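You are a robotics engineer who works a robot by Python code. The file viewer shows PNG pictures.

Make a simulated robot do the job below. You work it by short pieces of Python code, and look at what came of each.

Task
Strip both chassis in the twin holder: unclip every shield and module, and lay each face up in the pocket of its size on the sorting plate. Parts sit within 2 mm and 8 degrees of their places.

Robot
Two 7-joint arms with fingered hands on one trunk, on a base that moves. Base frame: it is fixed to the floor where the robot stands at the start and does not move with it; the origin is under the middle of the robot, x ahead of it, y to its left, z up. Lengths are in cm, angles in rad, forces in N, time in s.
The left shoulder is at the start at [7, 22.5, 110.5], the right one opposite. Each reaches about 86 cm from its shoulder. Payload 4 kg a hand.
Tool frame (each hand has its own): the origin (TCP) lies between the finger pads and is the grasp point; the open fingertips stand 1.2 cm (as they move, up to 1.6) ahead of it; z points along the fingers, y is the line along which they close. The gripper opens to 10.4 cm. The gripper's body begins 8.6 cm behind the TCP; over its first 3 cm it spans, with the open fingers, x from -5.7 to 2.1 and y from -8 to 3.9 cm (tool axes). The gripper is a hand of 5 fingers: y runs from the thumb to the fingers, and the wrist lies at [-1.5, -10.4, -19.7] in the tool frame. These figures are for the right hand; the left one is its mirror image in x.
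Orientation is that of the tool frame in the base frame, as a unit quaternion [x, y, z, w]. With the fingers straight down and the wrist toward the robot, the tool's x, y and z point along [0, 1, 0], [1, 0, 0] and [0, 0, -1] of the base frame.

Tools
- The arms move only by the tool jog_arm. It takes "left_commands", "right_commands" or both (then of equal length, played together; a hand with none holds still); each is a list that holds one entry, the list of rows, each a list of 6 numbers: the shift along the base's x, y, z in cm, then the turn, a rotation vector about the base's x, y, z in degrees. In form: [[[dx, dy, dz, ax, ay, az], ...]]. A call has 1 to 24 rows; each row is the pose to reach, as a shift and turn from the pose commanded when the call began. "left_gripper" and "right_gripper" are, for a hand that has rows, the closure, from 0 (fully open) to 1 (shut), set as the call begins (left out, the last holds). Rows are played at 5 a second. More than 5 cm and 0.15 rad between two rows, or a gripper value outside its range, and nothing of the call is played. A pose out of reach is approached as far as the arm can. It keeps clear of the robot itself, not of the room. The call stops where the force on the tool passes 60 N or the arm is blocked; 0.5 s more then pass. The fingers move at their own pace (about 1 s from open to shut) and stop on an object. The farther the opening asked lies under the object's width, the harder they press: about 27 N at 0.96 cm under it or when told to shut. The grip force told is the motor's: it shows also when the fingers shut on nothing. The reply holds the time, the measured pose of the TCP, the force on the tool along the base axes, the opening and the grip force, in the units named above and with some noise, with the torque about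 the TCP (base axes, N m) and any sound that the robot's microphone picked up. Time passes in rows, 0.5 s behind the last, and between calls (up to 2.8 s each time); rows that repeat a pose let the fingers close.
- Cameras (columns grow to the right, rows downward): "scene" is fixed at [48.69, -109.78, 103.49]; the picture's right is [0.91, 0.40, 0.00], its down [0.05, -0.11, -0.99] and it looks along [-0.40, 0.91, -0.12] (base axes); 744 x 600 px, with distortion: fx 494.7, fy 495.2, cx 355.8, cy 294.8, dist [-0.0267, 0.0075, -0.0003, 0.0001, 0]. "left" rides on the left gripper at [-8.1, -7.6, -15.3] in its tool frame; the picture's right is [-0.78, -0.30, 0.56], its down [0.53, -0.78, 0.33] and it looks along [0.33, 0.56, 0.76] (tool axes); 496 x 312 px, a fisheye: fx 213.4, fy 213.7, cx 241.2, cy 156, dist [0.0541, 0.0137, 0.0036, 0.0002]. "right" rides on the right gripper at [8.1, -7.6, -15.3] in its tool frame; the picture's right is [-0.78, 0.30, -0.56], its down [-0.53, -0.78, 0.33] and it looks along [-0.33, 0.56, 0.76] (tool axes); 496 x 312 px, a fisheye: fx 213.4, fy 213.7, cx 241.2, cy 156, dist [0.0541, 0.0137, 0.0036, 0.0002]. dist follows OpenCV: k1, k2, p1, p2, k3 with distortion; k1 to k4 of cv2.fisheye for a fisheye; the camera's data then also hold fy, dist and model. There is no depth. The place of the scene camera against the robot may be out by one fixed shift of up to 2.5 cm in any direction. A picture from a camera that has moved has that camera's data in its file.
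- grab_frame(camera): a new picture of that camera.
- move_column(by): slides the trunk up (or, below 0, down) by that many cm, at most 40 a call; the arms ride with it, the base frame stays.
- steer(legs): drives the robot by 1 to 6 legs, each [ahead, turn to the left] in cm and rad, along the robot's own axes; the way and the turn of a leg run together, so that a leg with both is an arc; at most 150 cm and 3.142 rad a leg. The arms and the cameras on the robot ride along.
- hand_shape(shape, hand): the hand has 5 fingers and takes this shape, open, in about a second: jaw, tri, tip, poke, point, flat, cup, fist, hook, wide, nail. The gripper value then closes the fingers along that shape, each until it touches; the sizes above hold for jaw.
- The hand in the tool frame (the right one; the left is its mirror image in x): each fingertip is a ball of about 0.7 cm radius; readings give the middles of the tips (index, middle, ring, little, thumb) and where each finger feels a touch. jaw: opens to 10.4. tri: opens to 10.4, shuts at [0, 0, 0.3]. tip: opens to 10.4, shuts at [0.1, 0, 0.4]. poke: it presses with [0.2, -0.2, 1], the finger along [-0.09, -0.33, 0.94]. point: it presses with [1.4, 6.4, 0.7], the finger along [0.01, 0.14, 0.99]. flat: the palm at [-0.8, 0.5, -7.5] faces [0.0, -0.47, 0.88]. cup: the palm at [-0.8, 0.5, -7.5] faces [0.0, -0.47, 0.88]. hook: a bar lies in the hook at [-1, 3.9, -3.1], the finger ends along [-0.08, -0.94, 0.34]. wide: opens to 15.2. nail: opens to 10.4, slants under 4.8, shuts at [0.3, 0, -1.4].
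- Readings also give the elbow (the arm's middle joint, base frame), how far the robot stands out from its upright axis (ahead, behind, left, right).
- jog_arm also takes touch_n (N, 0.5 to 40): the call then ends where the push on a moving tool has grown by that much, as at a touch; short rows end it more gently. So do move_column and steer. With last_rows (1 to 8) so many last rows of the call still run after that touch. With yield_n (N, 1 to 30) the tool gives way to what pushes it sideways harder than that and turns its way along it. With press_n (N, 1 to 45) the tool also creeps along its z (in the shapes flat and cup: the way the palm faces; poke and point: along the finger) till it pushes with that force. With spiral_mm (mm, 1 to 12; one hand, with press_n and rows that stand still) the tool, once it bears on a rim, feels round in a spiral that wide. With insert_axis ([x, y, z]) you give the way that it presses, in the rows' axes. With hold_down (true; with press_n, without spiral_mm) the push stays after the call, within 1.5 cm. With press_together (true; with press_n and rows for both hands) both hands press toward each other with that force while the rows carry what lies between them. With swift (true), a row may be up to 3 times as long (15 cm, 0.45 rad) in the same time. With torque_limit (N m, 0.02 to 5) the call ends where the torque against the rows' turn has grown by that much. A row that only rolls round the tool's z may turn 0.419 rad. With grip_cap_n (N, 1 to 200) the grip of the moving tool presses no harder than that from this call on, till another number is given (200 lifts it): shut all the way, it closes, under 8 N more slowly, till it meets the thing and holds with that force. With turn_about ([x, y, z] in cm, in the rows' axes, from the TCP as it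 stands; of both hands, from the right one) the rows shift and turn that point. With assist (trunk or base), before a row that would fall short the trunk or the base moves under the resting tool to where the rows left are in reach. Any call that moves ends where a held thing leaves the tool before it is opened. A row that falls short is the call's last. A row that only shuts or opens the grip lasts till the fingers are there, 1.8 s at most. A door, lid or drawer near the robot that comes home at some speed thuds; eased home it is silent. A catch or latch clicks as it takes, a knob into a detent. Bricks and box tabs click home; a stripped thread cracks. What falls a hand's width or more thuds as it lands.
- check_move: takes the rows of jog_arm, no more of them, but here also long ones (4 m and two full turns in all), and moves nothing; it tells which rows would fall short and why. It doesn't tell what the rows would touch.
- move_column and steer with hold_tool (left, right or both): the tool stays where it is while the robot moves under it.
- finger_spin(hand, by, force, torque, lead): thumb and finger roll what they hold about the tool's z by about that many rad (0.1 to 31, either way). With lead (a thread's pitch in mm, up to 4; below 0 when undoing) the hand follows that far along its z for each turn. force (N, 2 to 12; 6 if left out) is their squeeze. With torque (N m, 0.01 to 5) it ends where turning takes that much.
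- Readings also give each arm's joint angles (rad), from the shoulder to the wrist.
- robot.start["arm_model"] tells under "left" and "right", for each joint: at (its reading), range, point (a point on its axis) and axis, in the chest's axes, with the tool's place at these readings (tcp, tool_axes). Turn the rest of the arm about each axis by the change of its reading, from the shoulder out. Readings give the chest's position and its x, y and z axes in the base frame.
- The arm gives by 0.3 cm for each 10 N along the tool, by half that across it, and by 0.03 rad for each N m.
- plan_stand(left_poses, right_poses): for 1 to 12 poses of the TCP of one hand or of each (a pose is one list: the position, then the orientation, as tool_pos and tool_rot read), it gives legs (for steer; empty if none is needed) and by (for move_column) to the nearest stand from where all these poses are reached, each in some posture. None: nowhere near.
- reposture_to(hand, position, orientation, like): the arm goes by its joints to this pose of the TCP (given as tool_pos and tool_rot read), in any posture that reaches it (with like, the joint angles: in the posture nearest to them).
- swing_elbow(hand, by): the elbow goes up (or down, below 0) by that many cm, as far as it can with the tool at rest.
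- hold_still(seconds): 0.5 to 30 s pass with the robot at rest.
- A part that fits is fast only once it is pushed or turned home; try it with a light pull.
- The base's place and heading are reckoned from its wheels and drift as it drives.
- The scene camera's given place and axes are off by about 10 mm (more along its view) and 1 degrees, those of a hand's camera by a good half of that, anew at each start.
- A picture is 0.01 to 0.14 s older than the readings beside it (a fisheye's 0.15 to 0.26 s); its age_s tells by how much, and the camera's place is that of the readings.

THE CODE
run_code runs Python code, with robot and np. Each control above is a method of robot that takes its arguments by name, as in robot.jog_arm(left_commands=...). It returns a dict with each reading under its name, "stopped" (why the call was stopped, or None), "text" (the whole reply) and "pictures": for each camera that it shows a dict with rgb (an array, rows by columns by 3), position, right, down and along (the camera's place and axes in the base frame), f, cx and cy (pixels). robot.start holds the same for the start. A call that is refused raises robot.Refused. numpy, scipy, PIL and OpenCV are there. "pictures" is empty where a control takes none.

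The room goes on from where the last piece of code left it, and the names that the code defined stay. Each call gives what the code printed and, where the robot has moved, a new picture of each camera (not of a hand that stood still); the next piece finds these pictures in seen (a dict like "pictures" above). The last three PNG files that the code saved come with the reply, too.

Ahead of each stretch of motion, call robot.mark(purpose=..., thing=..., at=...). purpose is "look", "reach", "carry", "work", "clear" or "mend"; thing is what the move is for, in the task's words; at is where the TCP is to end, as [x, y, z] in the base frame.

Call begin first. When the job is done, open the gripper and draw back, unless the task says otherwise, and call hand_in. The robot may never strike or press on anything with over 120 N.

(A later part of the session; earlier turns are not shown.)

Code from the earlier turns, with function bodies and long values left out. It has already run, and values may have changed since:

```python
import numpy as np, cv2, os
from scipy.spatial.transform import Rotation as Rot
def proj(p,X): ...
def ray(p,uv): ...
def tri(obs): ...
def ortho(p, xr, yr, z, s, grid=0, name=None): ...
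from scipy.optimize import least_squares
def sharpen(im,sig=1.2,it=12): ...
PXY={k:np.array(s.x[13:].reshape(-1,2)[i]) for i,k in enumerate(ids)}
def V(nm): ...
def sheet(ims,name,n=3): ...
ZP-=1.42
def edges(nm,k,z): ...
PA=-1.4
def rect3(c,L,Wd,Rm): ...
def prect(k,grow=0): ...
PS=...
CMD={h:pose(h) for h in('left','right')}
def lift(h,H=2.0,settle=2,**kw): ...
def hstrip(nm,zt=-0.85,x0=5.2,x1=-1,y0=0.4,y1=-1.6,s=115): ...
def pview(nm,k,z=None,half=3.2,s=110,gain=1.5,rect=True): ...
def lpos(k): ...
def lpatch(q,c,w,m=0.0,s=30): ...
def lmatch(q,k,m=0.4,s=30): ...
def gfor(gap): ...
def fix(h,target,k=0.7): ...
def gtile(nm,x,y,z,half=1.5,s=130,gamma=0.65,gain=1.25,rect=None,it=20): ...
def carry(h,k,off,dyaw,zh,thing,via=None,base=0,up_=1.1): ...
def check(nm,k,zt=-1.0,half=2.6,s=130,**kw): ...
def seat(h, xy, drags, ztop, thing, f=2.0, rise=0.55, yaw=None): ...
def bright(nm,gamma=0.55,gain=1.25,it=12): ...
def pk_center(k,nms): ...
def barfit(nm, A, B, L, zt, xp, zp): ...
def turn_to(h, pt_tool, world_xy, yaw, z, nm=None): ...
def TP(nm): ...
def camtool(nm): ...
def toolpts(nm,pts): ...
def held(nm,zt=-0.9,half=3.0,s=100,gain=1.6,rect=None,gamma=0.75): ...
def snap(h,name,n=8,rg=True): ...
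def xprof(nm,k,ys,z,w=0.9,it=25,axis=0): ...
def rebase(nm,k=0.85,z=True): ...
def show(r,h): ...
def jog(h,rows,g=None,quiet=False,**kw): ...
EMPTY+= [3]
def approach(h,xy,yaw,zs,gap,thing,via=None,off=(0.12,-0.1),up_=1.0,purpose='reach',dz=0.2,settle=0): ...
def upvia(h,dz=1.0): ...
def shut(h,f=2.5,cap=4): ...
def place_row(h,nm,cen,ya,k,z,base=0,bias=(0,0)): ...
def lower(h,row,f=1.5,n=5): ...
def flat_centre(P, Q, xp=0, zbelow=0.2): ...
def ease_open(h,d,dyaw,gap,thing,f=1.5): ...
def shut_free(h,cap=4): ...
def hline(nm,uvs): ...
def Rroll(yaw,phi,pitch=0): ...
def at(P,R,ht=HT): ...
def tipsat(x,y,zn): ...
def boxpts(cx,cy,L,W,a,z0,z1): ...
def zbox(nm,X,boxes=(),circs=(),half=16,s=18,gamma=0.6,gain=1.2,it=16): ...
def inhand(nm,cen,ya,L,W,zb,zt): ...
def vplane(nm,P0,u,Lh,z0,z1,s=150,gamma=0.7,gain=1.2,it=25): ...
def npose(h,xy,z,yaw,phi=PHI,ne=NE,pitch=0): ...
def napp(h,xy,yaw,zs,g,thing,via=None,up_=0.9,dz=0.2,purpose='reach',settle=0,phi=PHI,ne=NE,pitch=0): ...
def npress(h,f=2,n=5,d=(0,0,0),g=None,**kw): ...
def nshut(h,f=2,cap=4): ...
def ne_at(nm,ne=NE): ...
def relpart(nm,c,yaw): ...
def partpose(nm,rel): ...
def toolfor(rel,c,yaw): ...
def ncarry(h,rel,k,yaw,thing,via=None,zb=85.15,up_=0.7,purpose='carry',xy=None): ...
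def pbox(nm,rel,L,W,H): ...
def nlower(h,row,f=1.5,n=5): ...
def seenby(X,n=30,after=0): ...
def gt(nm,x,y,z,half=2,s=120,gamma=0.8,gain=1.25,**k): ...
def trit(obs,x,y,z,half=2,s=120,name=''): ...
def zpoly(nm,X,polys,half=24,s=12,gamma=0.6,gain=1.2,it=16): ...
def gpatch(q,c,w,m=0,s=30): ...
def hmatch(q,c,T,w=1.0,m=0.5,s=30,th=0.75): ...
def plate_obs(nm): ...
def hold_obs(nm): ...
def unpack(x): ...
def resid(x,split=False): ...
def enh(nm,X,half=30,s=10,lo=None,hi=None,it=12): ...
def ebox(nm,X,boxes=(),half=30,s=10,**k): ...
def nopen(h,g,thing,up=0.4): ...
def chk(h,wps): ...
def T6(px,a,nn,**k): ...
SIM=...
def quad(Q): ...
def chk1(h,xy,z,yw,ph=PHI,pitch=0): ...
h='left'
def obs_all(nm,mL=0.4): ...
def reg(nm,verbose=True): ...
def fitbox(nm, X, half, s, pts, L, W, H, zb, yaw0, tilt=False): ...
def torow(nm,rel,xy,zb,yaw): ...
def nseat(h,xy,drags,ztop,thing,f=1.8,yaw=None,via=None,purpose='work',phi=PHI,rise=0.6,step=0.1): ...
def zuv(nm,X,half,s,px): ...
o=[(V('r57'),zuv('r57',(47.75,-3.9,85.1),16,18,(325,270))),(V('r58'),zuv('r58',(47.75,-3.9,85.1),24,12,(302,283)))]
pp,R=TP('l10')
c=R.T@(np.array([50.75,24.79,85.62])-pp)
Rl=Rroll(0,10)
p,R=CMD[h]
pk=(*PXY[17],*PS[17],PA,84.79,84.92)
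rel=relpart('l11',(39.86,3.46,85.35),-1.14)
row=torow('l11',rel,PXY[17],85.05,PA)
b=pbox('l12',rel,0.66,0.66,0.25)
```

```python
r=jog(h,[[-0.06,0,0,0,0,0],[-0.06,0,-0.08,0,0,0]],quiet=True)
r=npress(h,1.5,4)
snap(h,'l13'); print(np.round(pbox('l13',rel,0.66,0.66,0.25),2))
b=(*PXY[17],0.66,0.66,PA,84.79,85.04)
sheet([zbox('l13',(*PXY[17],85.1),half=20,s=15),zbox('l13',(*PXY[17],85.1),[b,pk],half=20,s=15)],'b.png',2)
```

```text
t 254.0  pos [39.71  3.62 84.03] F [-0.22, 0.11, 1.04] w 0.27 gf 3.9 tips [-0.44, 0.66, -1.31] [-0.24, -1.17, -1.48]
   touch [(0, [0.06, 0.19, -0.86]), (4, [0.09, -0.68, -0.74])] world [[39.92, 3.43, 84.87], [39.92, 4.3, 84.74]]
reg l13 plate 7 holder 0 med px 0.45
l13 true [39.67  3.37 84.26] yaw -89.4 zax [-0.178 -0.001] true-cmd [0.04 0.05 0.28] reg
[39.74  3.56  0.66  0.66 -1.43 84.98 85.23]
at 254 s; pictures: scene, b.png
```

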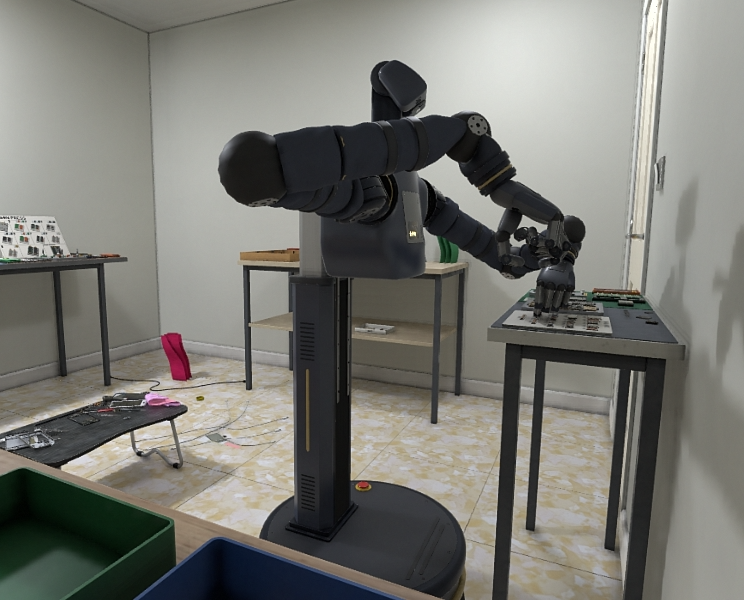

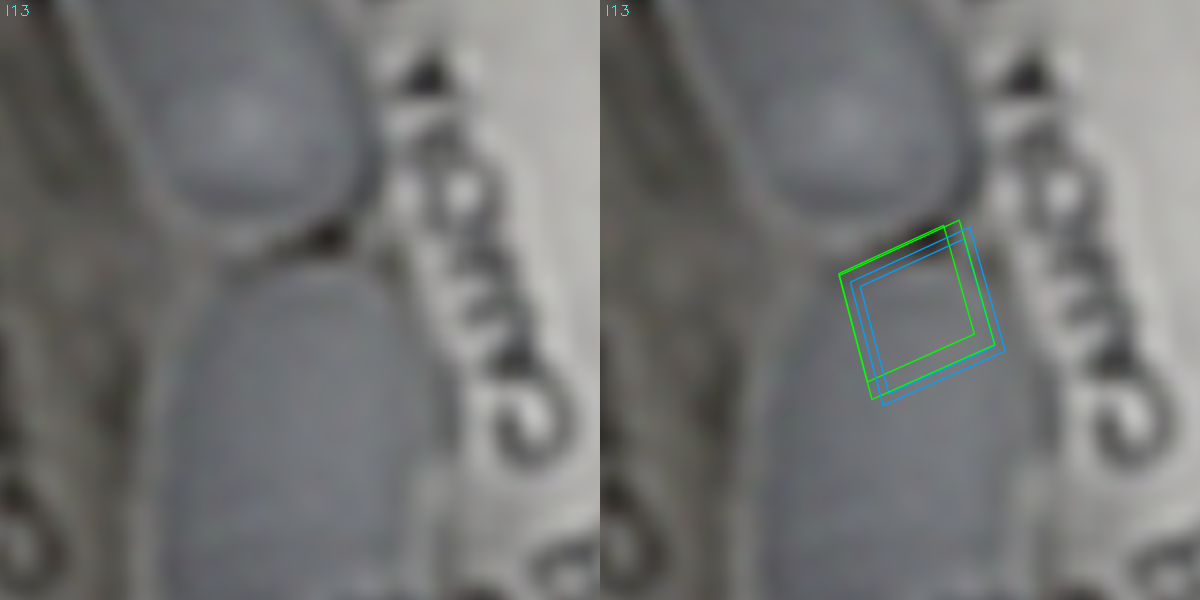

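```python
r=nopen(h,gfor(2.0),'camera module',0.35)
snap(h,'l14')
sheet([zbox('l14',(*PXY[17],85.1),half=20,s=15),zbox('l14',(*PXY[17],85.1),[b,pk],half=20,s=15)],'b.png',2)
```

```text
t 256.2  pos [39.64  3.64 84.36] F [-0.2, 1.2, 0.5] w 1.77 gf 0.0 tips [-0.29, 1.71, -1.24] [-0.23, -1.66, -1.52]
   touch [(0, [-0.31, 2.02, -0.57])] world [[39.46, 1.62, 84.98]]
reg l14 plate 6 holder 0 med px 0.16
l14 true [39.69  3.35 84.41] yaw -89.6 zax [-0.178 -0.001] true-cmd [0.05 0.03 0.07] reg
at 256 s; pictures: scene, left, b.png
```

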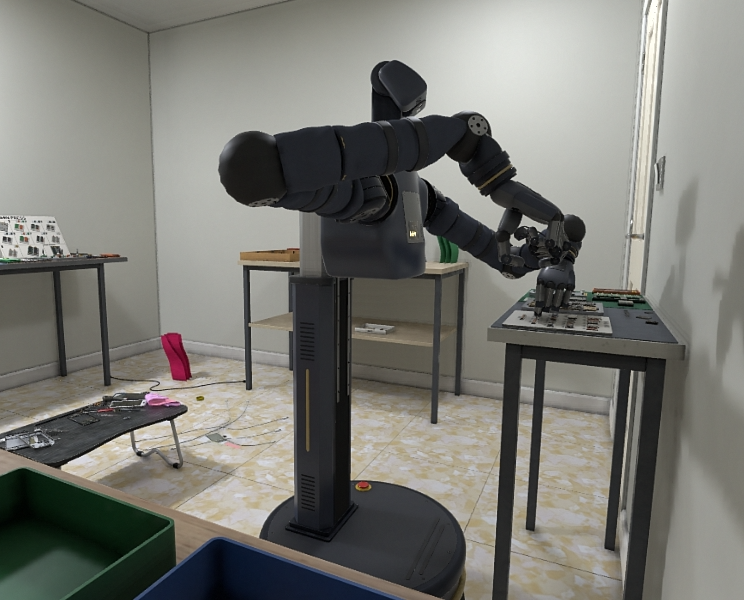

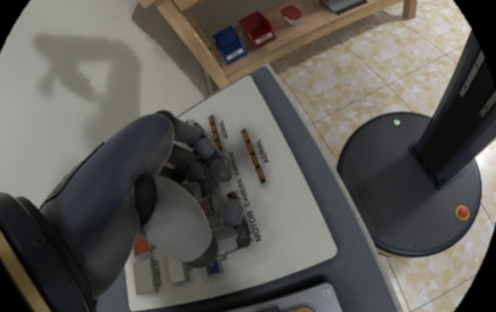

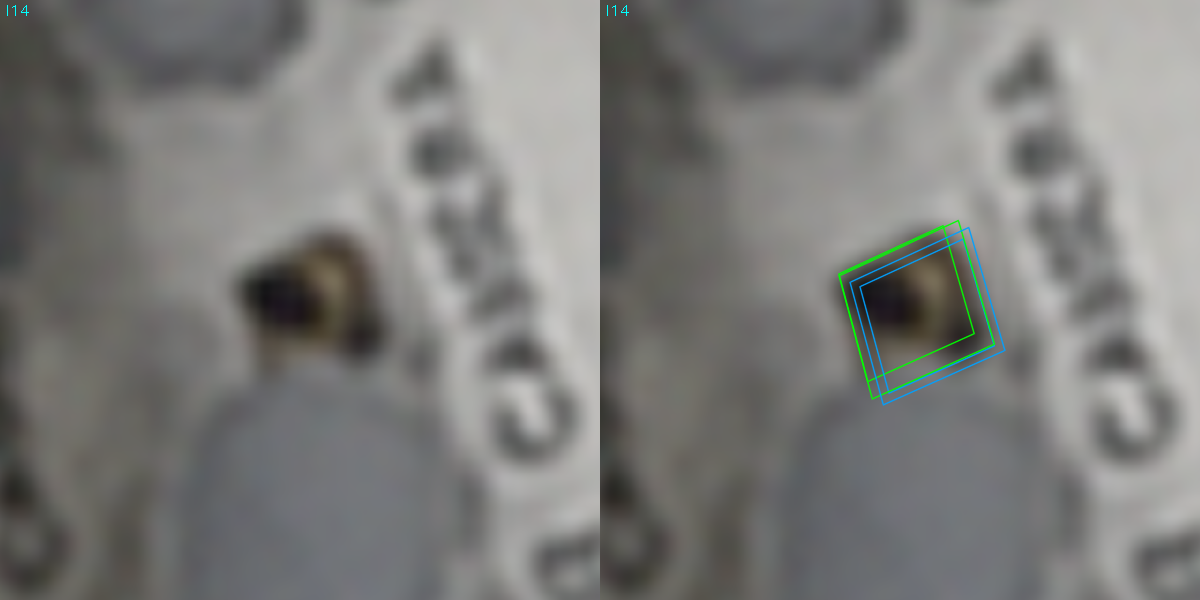

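```python
EMPTY.remove(17)
sheet([gtile(nm,47.2,24.77,85.79,half=1.5,s=160,gamma=.9,gain=1.2,rect=[(47.21,24.77,1.6,1.6,14)]) for nm in ['l9','l10','r9']]+[gtile(nm,*PXY[5],84.86,half=1.5,s=160,gamma=.9,gain=1.2,rect=[prect(5)]) for nm in ['l8','r88','l1']],'a.png',3)
sheet([gtile(nm,43.86,27.86,86.0,half=1.5,s=160,gamma=.9,gain=1.2,rect=[(43.86,27.86,1.23,1.23,-18.5)]) for nm in ['l9','l10','r86']]+[gtile(nm,37.1,30.75,84.4,half=1.5,s=160,gamma=.9,gain=1.2,rect=[(37.1,30.75,1.7,.76,0)]) for nm in ['l9','l10','r86']],'b.png',3)
for nm in ['l4','l8','r88','r36','r38','r42','r1','r2']:
    try: print(nm,edges(nm,5,ZP).round(2))
    except Exception as e: print(nm,e)
```

```text
l4 [-0.74  0.89  0.94 -0.84  0.78 -0.56]
l8 [-0.77  0.88  0.74 -0.87  0.79 -0.53]
r88 [-0.8   0.8   0.98 -0.81  0.83 -0.38]
r36 [-1.35  0.08  0.58 -1.01  1.3  -1.13]
r38 [-0.97  0.36  0.58 -1.08  1.3  -1.15]
r42 [ 0.14  0.95  0.85  0.31  0.92 -0.69]
r1 [-0.9   0.12  0.4  -0.16  0.91 -0.59]
r2 index 0 is out of bounds for axis 0 with size 0
at 256 s; pictures: a.png, b.png
```

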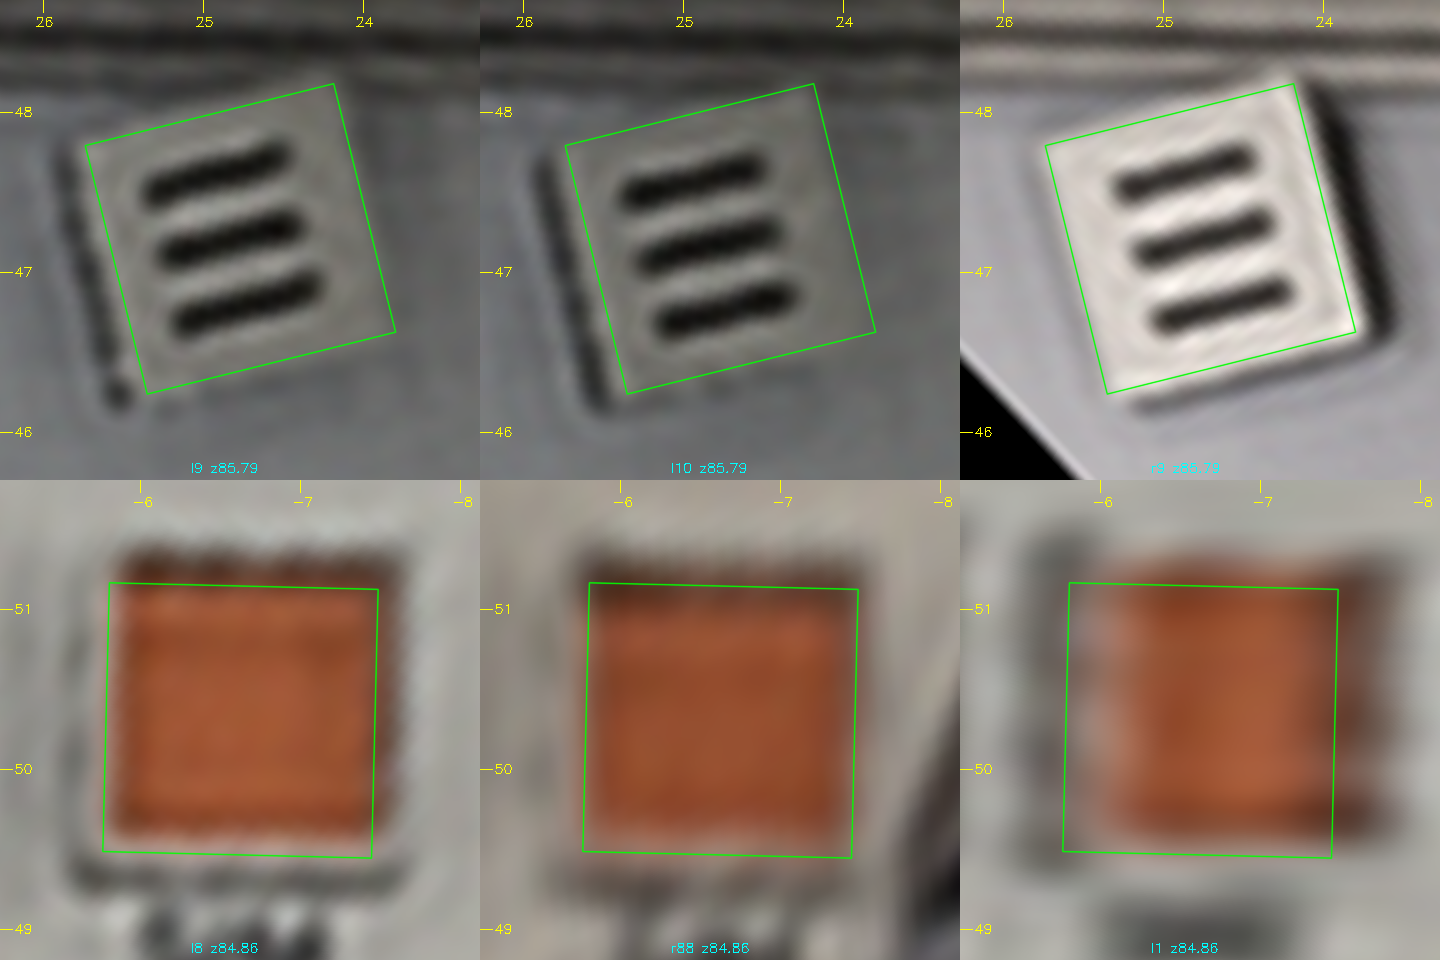

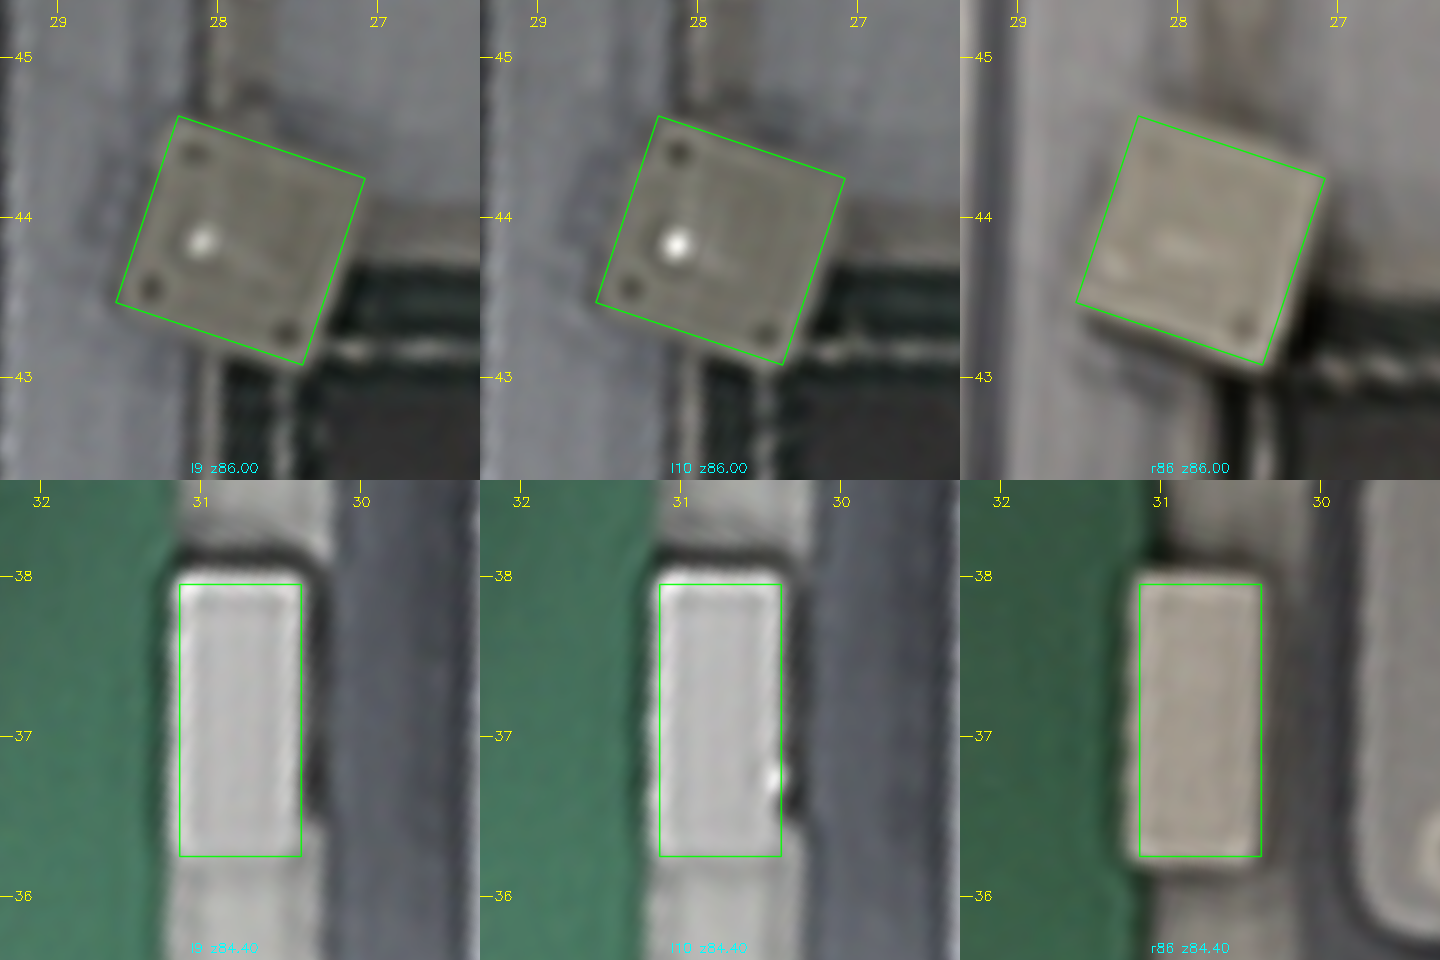

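```python
rebase('l14',k=0.5,z=False)
p,R=CMD[h]
robot.mark(purpose='clear',thing='camera module',at=[float(x) for x in p+[0,.25,1]])
jog(h,[[0,0.25,0.05,0,0,0],[0,0.25,0.9,0,0,0]],quiet=True)
p,R=CMD[h]
r=napp(h,(47.17,24.76),-75,85.62,gfor(2.0),'SIM reader',via=[(p+[0.7,2.5,1.3],R)],dz=0.65,up_=0.8,settle=2,phi=-12)
snap(h,'l15'); print(ne_at('l15')); show(r,h)
X=(47.2,24.77,85.8)
sheet([zpoly('l15',X,[],half=30,s=10),zpoly('l15',X,[SIM],half=30,s=10)],'a.png',2)
sheet([gtile('l15',39.7,2,85.1,half=3,s=96,gamma=.8,gain=1.2,rect=[prect(17),prect(18)])],'b.png',1)
```

```text
reg l15 plate 22 holder 9 med px 0.34
l15 true [47.14 24.71 85.44] yaw -75.1 zax [-0.199 -0.056] true-cmd [ 0.04 -0.04 -0.04] reg
[47.21 24.73 86.23]
t 259.6  pos [47.09 24.94 85.56] F [-0.21, 0.01, -0.09] w 1.84 gf 0.0 tips [-0.29, 1.71, -1.24] [-0.28, -1.57, -1.54]
at 260 s; pictures: scene, left, a.png, b.png
```

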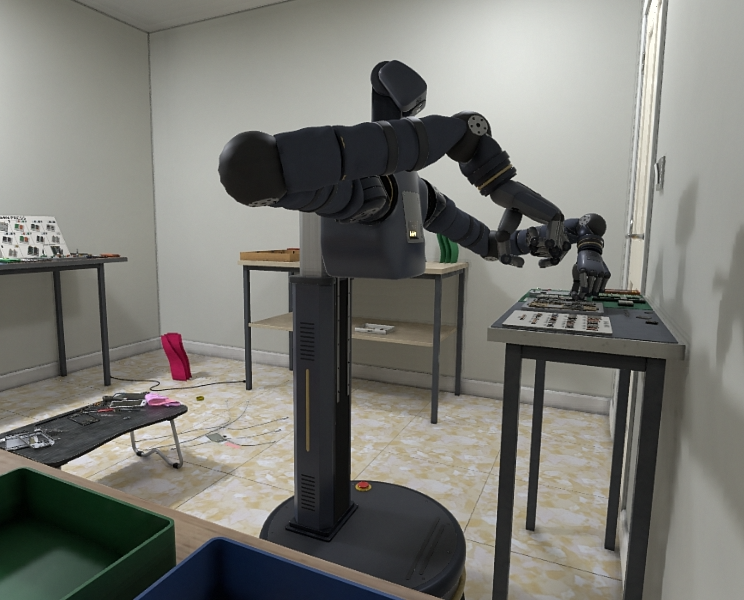

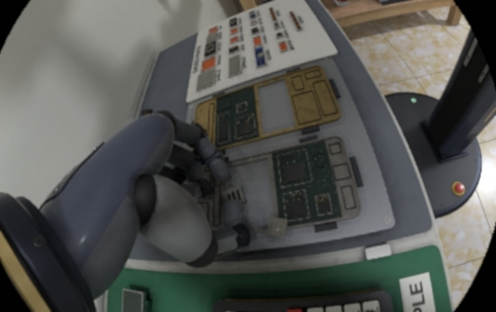

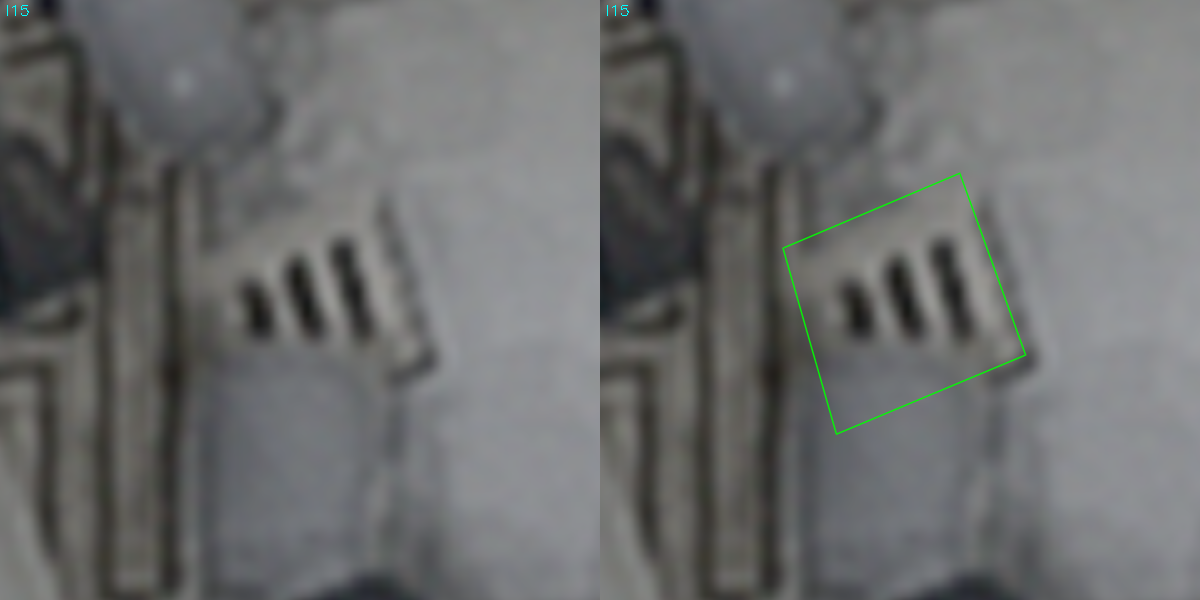

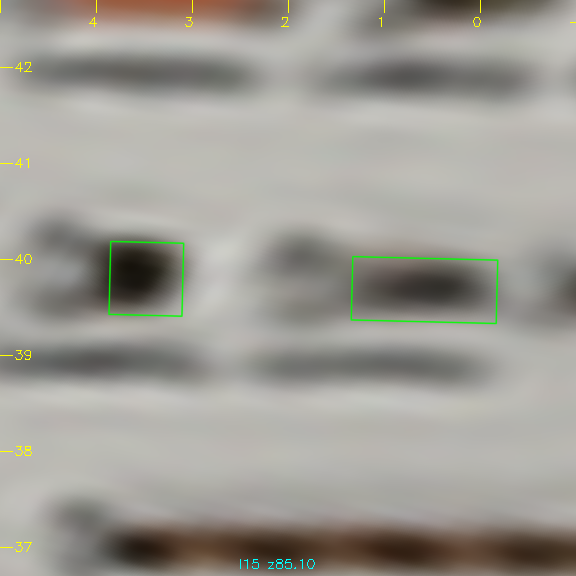

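```python
jog(h,[[-0.03,0.03,-0.3,0,0,0],[-0.03,0.03,-0.5,0,0,0]],quiet=True)
r=npress(h,2.0,5)
snap(h,'l16'); print(ne_at('l16'))
t=r.get('left_touch') or [None]*5
ok=nshut(h,2.0); print(ok)
snap(h,'l17'); print(ne_at('l17'))
sheet([zpoly('l16',X,[SIM],half=30,s=10),zpoly('l17',X,[SIM],half=30,s=10)],'a.png',2)
```

```text
t 261.5  pos [47.08 24.92 84.81] F [0.09, 0.22, 0.23] w 1.84 gf 0.1 tips [-0.31, 1.59, -1.39] [-0.28, -1.57, -1.54]
   touch [(0, [0.28, 3.38, -1.67])] world [[48.54, 21.82, 86.41]]
reg l16 plate 22 holder 11 med px 0.4
l16 true [47.13 24.62 84.67] yaw -75.1 zax [-0.196 -0.056] true-cmd [ 0.05 -0.15 -0.14] reg
[47.19 24.64 85.46]
t 262.6  pos [47.07 25.04 84.79] F [0.17, -0.11, 1.85] w 1.14 gf 3.4 tips [-0.37, 1.3, -1.33] [-0.29, -1.5, -1.5]
   touch [(0, [0.0, 0.81, -0.78]), (4, [0.11, -0.92, -0.82])] world [[47.43, 24.3, 85.56], [47.1, 26.0, 85.57]]
True
reg l17 plate 22 holder 8 med px 0.28
l17 true [47.1  24.7  84.61] yaw -75.1 zax [-0.197 -0.055] true-cmd [ 0.02 -0.07 -0.12] reg
[47.16 24.72 85.4 ]
at 263 s; pictures: scene, left, a.png
```

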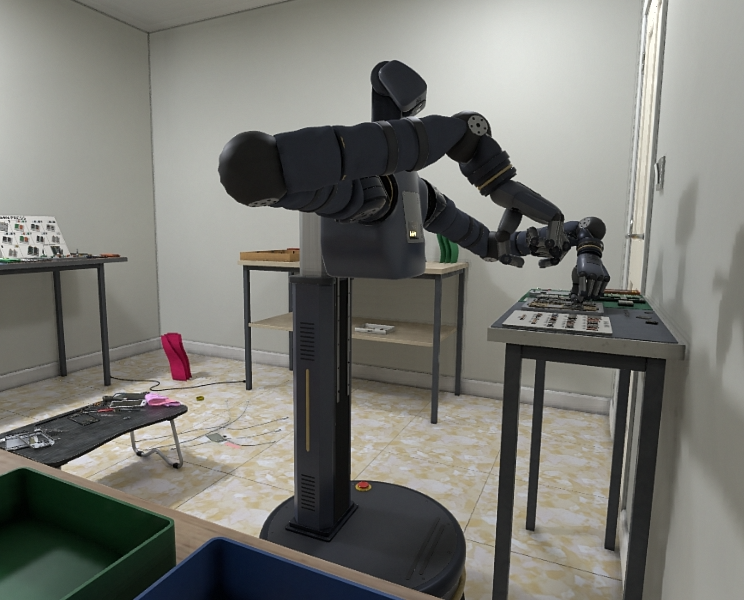

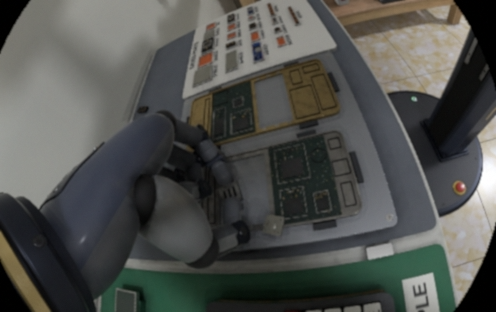

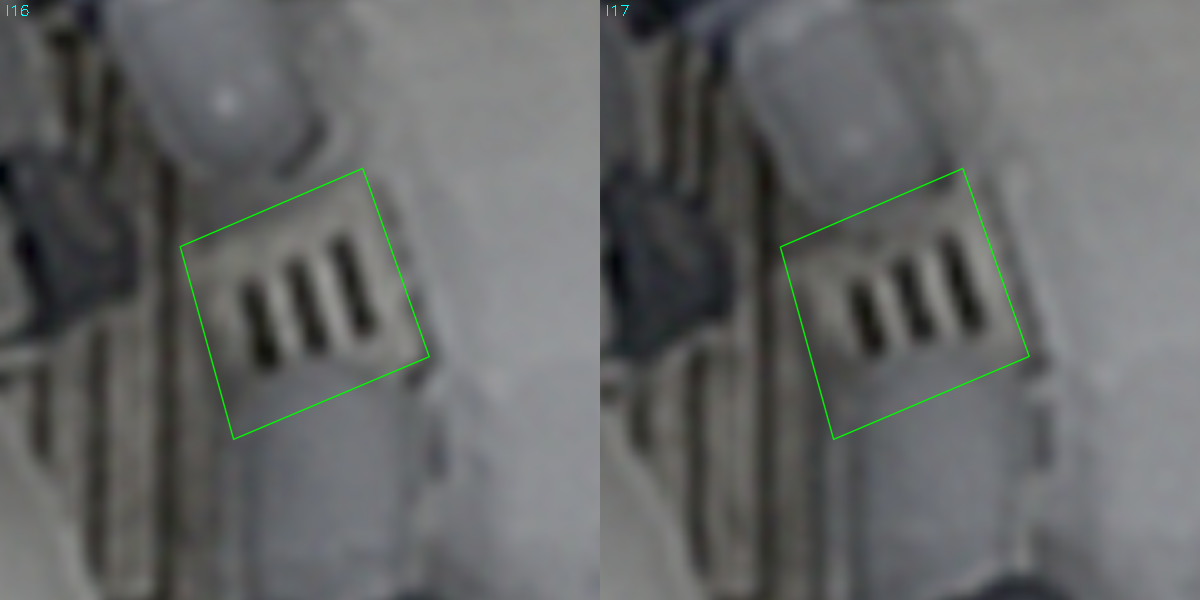

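```python
pp,R=TP('l17'); c=R.T@(np.array([47.14,24.76,85.5])-pp); print(c)
Rl=Rroll(0,14)
rel=(c, Rl.T@Rot.from_euler('z',89.5,degrees=True).as_matrix())
rebase('l17',k=0.3,z=False)
p,R=CMD[h]
r=ncarry(h,rel,5,PA,'SIM reader',via=[(p+[0,0,1.0],R,0.5),(p+[0.3,-3,2.3],R),(p+[1.5,-16,2.3],Rroll(-85,14))],zb=85.4,up_=1.0)
snap(h,'l18')
b=pbox('l18',rel,1.6,1.6,0.27); print(np.round(b,2))
pk=(*PXY[5],1.7,1.7,PA,84.79,84.92)
sheet([zbox('l18',(*PXY[5],85.1),half=25,s=12),zbox('l18',(*PXY[5],85.1),[b,pk],half=25,s=12)],'b.png',2)
```

```text
[-0.13053733 -0.04153118 -0.8843919 ]
t 266.2  pos [50.32 -6.58 84.47] F [-0.02, -0.49, -0.1] w 1.17 gf 4.5 tips [-0.33, 1.29, -1.32] [-0.14, -1.54, -1.51]
   touch [(0, [0.12, 0.76, -0.8]), (4, [0.23, -0.87, -0.71])] world [[50.62, -7.34, 85.22], [50.73, -5.71, 85.1]]
reg l18 plate 14 holder 0 med px 0.34
l18 true [50.21 -6.94 84.47] yaw -90.7 zax [-0.243 -0.   ] true-cmd [-0.01 -0.28 -0.04] reg
[50.3  -6.89  1.6   1.6  -1.22 85.36 85.63]
at 266 s; pictures: scene, left, b.png
```

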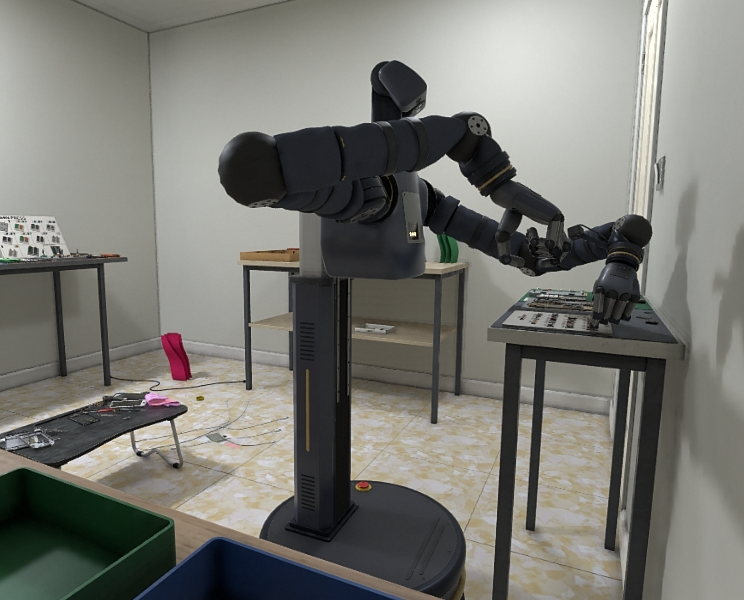

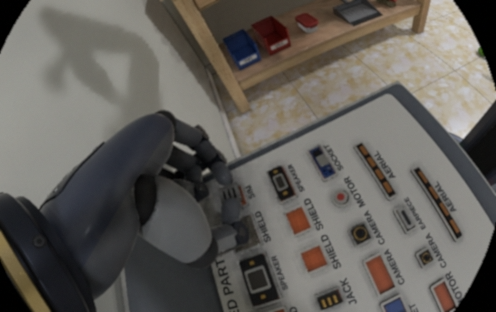

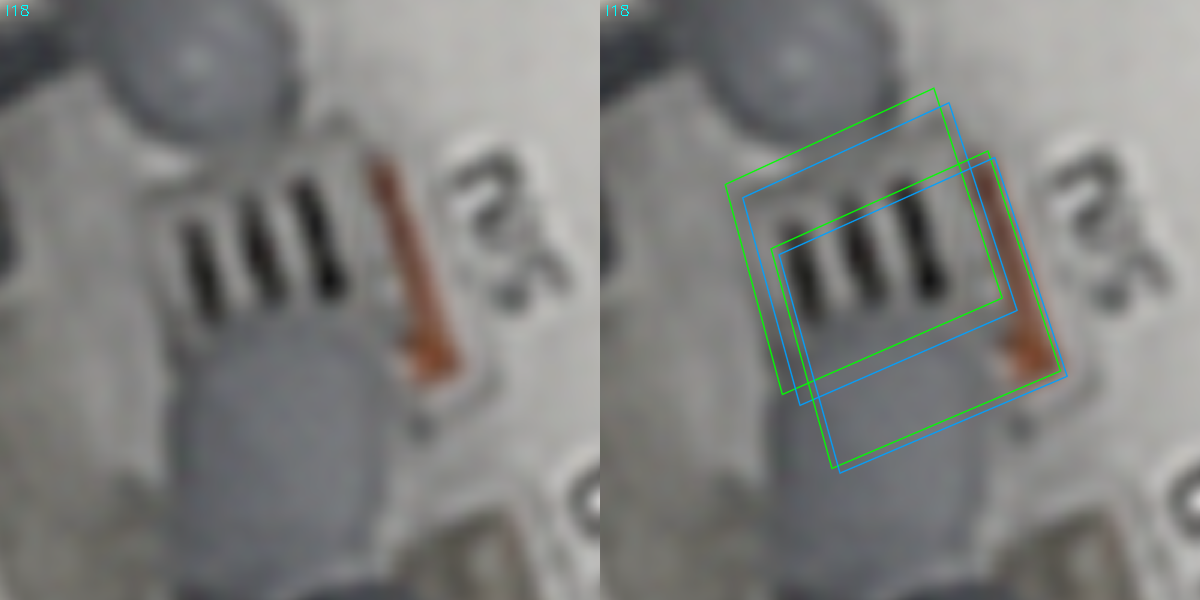

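```python
def slots(nm,c,z,yaw0,half=1.2,s=100):
    q=V(nm); g=dict(q); g['rgb']=sharpen(q['rgb'],1.0,12).astype(np.float32).mean(2)
    I=ortho(g,(c[0]-half,c[0]+half+1e-6),(c[1]-half,c[1]+half+1e-6),z,s)
    t=half-(np.arange(I.shape[0])+.5)/s; Xg,Yg=np.meshgrid(t,t,indexing='ij')
    def model(v):
        a=np.radians(v[2]); u=(Xg-v[0])*np.cos(a)+(Yg-v[1])*np.sin(a); w=-(Xg-v[0])*np.sin(a)+(Yg-v[1])*np.cos(a)
        m=sum(np.exp(-((u-k*v[3])/0.1)**2) for k in(-1,0,1))/(1+np.exp((np.abs(w)-v[4])/0.04)); return m,u,w
    _,u,w=model([0,0,yaw0,.42,.45]); M=(np.abs(u)<.68)&(w>-0.66)&(w<0.55)
    def f(v):
        m,_,_=model(v); A=np.stack([m[M],np.ones(M.sum()),Xg[M],Yg[M]],1); k=np.linalg.lstsq(A,I[M],rcond=None)[0]; return np.r_[A@k-I[M],(v[4]-.45)*3000]
    r=least_squares(f,[0,0,yaw0,.42,.45],x_scale=[.05,.05,2,.02,.02]); print(nm,(r.x+[c[0],c[1],0,0,0]).round(2)); return r.x+[c[0],c[1],0,0,0]
for nm in ['r9','r8','l9','l10','l16','l17']:
    try: slots(nm,(47.18,24.77),85.8,14)
    except Exception as e: print(nm,e)
v=slots('l18',(50.3,-6.82),85.6,0)
sheet([gtile('l18',50.3,-6.7,85.6,half=1.5,s=160,gamma=.8,gain=1.3,rect=[(v[0],v[1],1.6,1.6,v[2])]),gtile('l18',50.3,-6.7,84.86,half=1.5,s=160,gamma=.8,gain=1.3,rect=[pk[:5]])],'a.png',2)
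```

```text
r9 [47.2  24.75 15.18  0.43  0.46]
r8 [47.18 24.76 14.8   0.43  0.49]
l9 [47.19 24.84 14.56  0.42  0.48]
l10 [47.15 24.86 13.74  0.41  0.46]
l16 [47.15 24.85 13.43  0.43  0.45]
l17 [47.08 24.82 13.46  0.42  0.42]
l18 [50.33 -6.75 -2.86  0.41  0.45]
at 266 s; pictures: a.png
```

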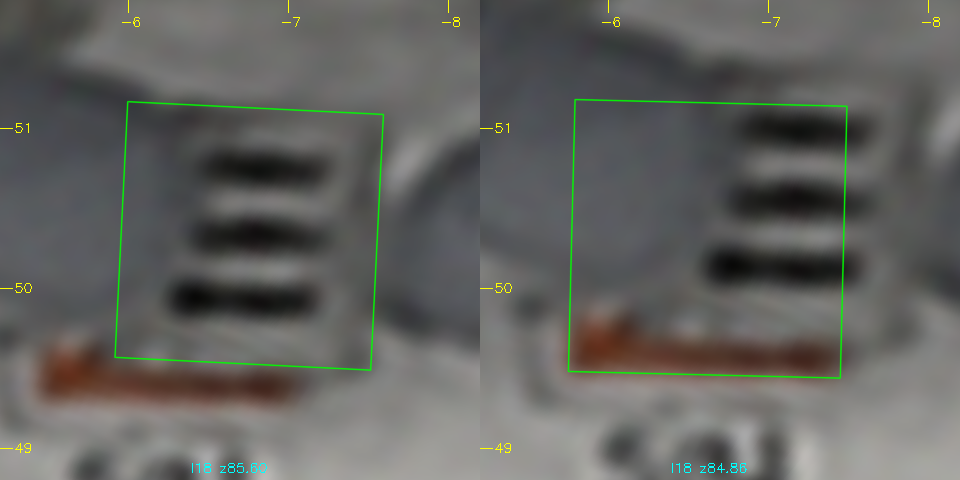

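```python
rel=relpart('l18',(50.34,-6.79,85.28),-2.6)
row=torow('l18',rel,PXY[5],85.03,PA)
r=jog(h,[row*[1,1,.5,1,1,1],row,row,row])
snap(h,'l19')
b=pbox('l19',rel,1.6,1.6,0.26); print(np.round(b,2))
v=slots('l19',b[:2],b[6],0)
sheet([zbox('l19',(*PXY[5],85.1),half=25,s=12),zbox('l19',(*PXY[5],85.1),[b,pk],half=25,s=12)],'b.png',2)
```

```text
row [-0.03  0.17 -0.25  0.    0.    1.2 ]
t 267.1  pos [50.32 -6.38 84.26] F [-0.26, 0.03, 0.43] w 1.2 gf 4.1 tips [-0.33, 1.29, -1.32] [-0.32, -1.53, -1.56]
   touch [(0, [0.13, 0.77, -0.84]), (4, [0.12, -0.85, -0.77])] world [[50.65, -7.14, 85.05], [50.61, -5.53, 84.98]]
reg l19 plate 14 holder 0 med px 0.36
l19 true [50.17 -6.67 84.27] yaw -89.6 zax [-0.243 -0.007] true-cmd [-0.02 -0.17  0.01] reg
[50.3  -6.52  1.6   1.6  -1.53 85.07 85.33]
l19 [50.28 -6.59 -0.03  0.42  0.42]
at 267 s; pictures: scene, b.png
```

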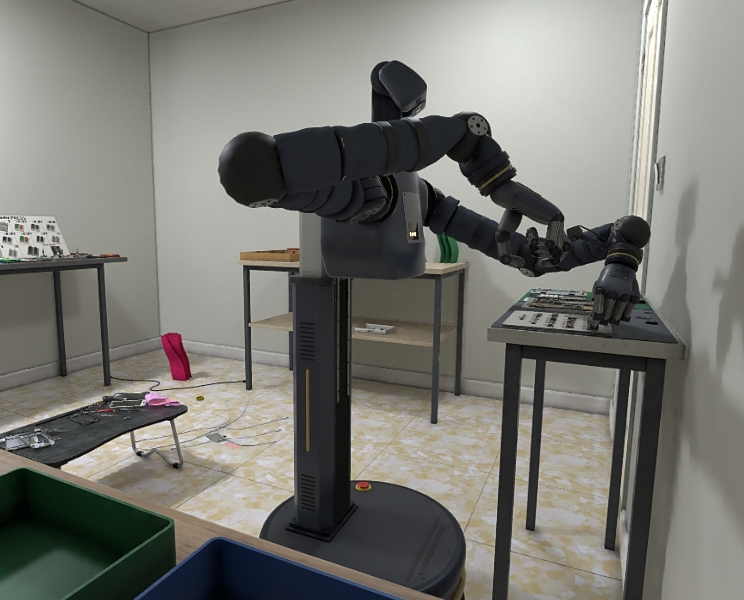

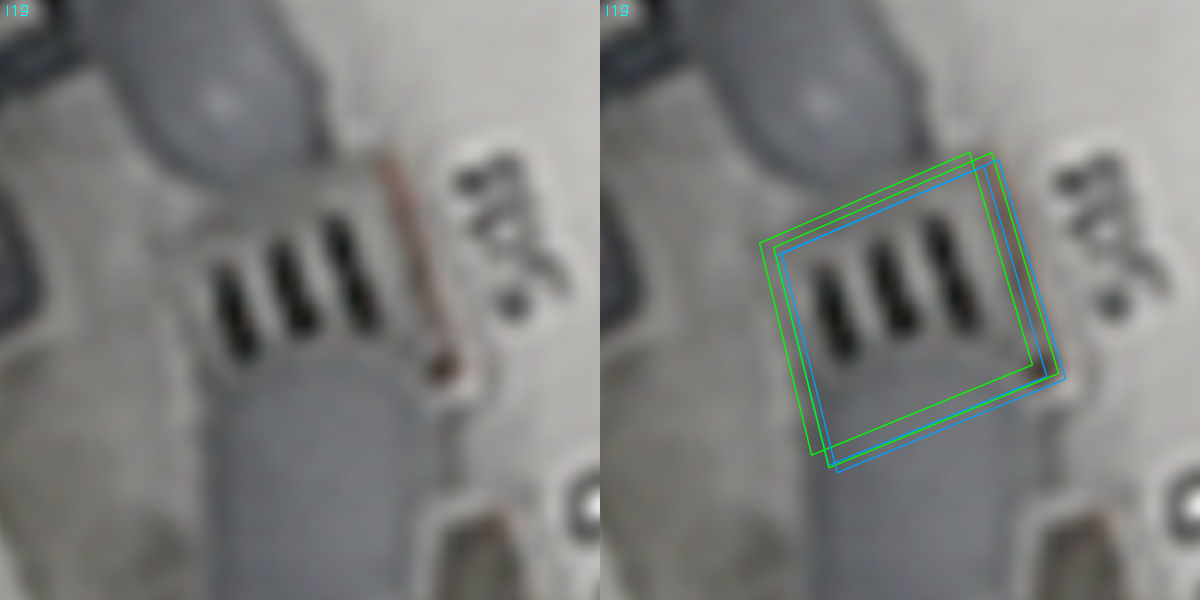

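```python
r=jog(h,[[0.01,-0.04,-0.03,0,0,-0.4]],quiet=True)
r=npress(h,1.8,5)
snap(h,'l20'); b=pbox('l20',rel,1.6,1.6,0.26); print(np.round(b,2)); v=slots('l20',b[:2],b[6],0)
b=(*PXY[5],1.6,1.6,PA,84.79,85.05)
sheet([zbox('l20',(*PXY[5],85.1),half=25,s=12),zbox('l20',(*PXY[5],85.1),[b],half=25,s=12)],'b.png',2)
```

```text
t 268.8  pos [50.35 -6.39 84.22] F [-0.07, 0.59, 1.7] w 1.22 gf 3.8 tips [-0.33, 1.29, -1.32] [-0.32, -1.53, -1.56]
   touch [(0, [0.1, 0.78, -0.84]), (4, [0.1, -1.08, -0.8])] world [[50.65, -7.17, 85.01], [50.64, -5.31, 84.97]]
reg l20 plate 14 holder 0 med px 0.34
l20 true [50.2  -6.68 84.21] yaw -90.2 zax [-0.242 -0.002] true-cmd [-0.   -0.15  0.04] reg
[50.33 -6.54  1.6   1.6  -2.09 85.02 85.28]
l20 [50.31 -6.65  1.23  0.42  0.43]
at 269 s; pictures: scene, b.png
```

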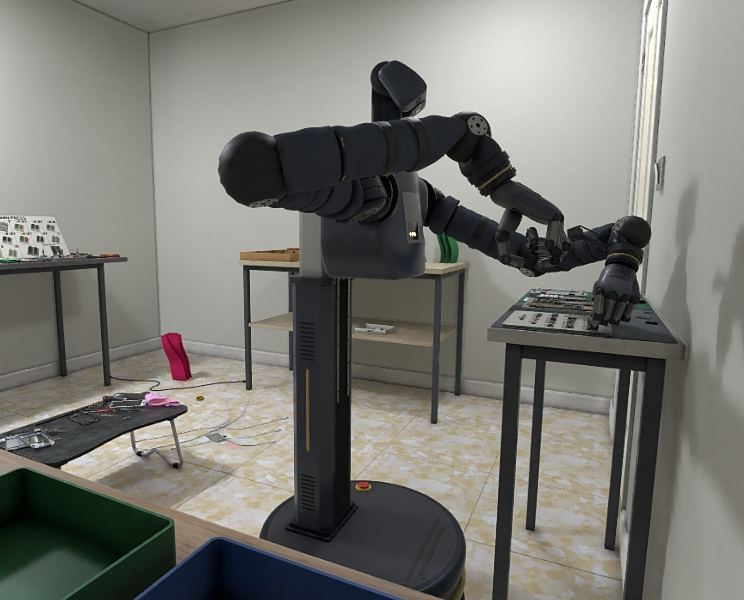

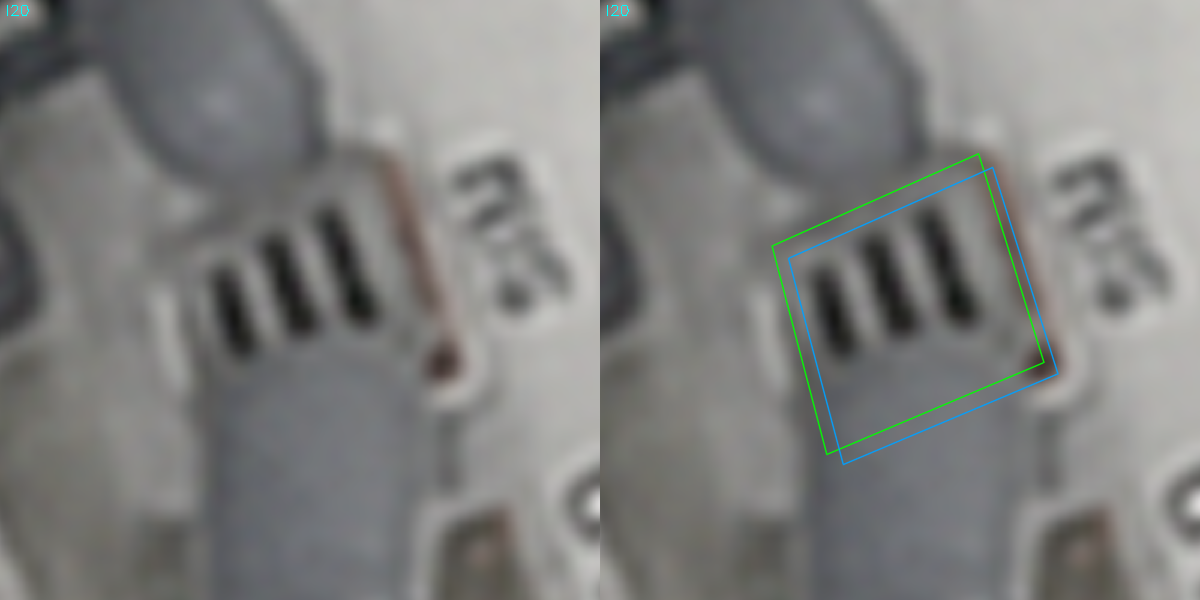

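```python
r=nopen(h,gfor(1.85),'SIM reader',0.6)
snap(h,'l21'); v=slots('l21',PXY[5],85.06,0)
sheet([zbox('l21',(*PXY[5],85.1),half=25,s=12),zbox('l21',(*PXY[5],85.1),[b],half=25,s=12)],'b.png',2)
```

```text
t 270.3  pos [50.26 -6.43 84.73] F [0.8, -1.0, 0.5] w 1.71 gf 0.1 tips [-0.3, 1.56, -1.29] [-0.36, -1.64, -1.52]
reg l21 plate 14 holder 0 med px 0.32
l21 true [50.25 -6.72 84.73] yaw -90.2 zax [-0.243 -0.003] true-cmd [ 0.04 -0.18 -0.03] reg
l21 [50.31 -6.67 -2.57  0.42  0.39]
at 270 s; pictures: scene, left, b.png
```

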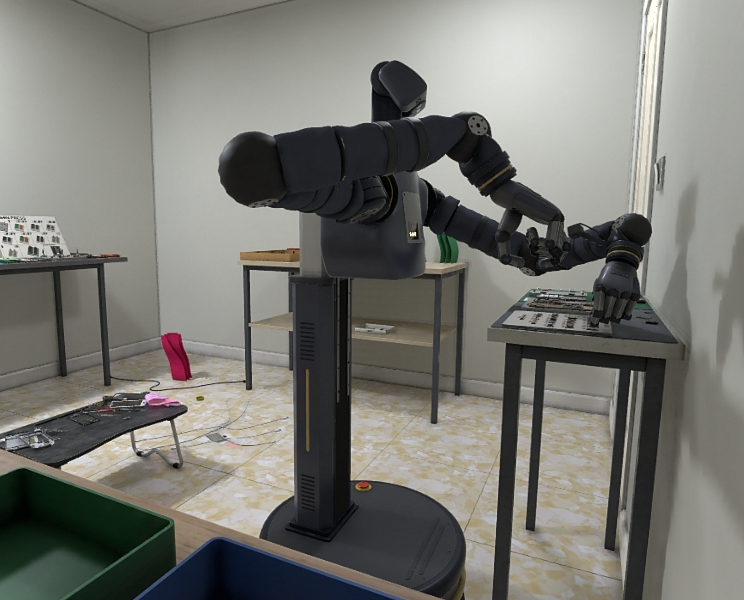

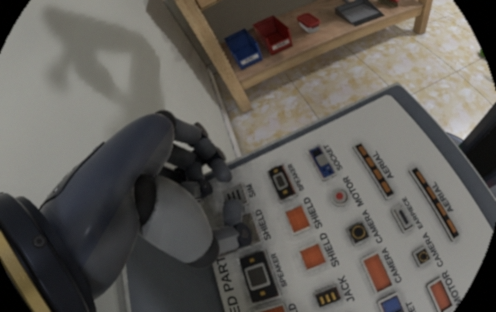

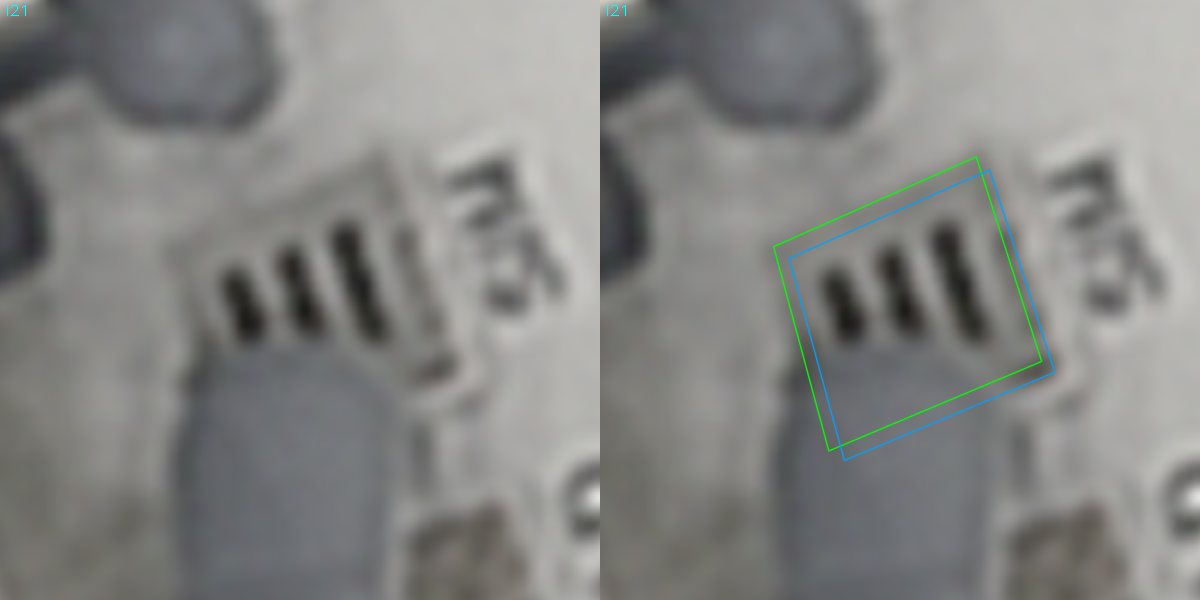

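```python
EMPTY.remove(5)
rebase('l21',k=0.3,z=False)
p,R=CMD[h]
r=napp(h,(43.86,27.86),-18,85.8,gfor(1.75),'shield',via=[(p+[-0.3,1.5,1.9],R),(np.array([47,10,87.4]),Rroll(-55,14))],dz=0.65,up_=0.8,settle=2,pitch=3)
snap(h,'l22'); print(ne_at('l22')); show(r,h)
X=(43.86,27.86,86.0); bq=(43.86,27.86,1.23,1.23,-18.5,85.76,86.0)
sheet([zbox('l22',X,[],half=30,s=10),zbox('l22',X,[bq],half=30,s=10)],'a.png',2)
```

```text
reg l22 plate 21 holder 16 med px 0.49
l22 true [43.77 27.8  85.58] yaw -18.1 zax [-0.124 -0.214] true-cmd [-0.02  0.01 -0.08] reg
[43.84 27.87 86.37]
t 273.8  pos [43.73 28.11 85.54] F [0.14, -0.28, 0.41] w 1.58 gf 0.1 tips [-0.35, 1.5, -1.35] [-0.19, -1.6, -1.51]
at 274 s; pictures: scene, left, a.png
```

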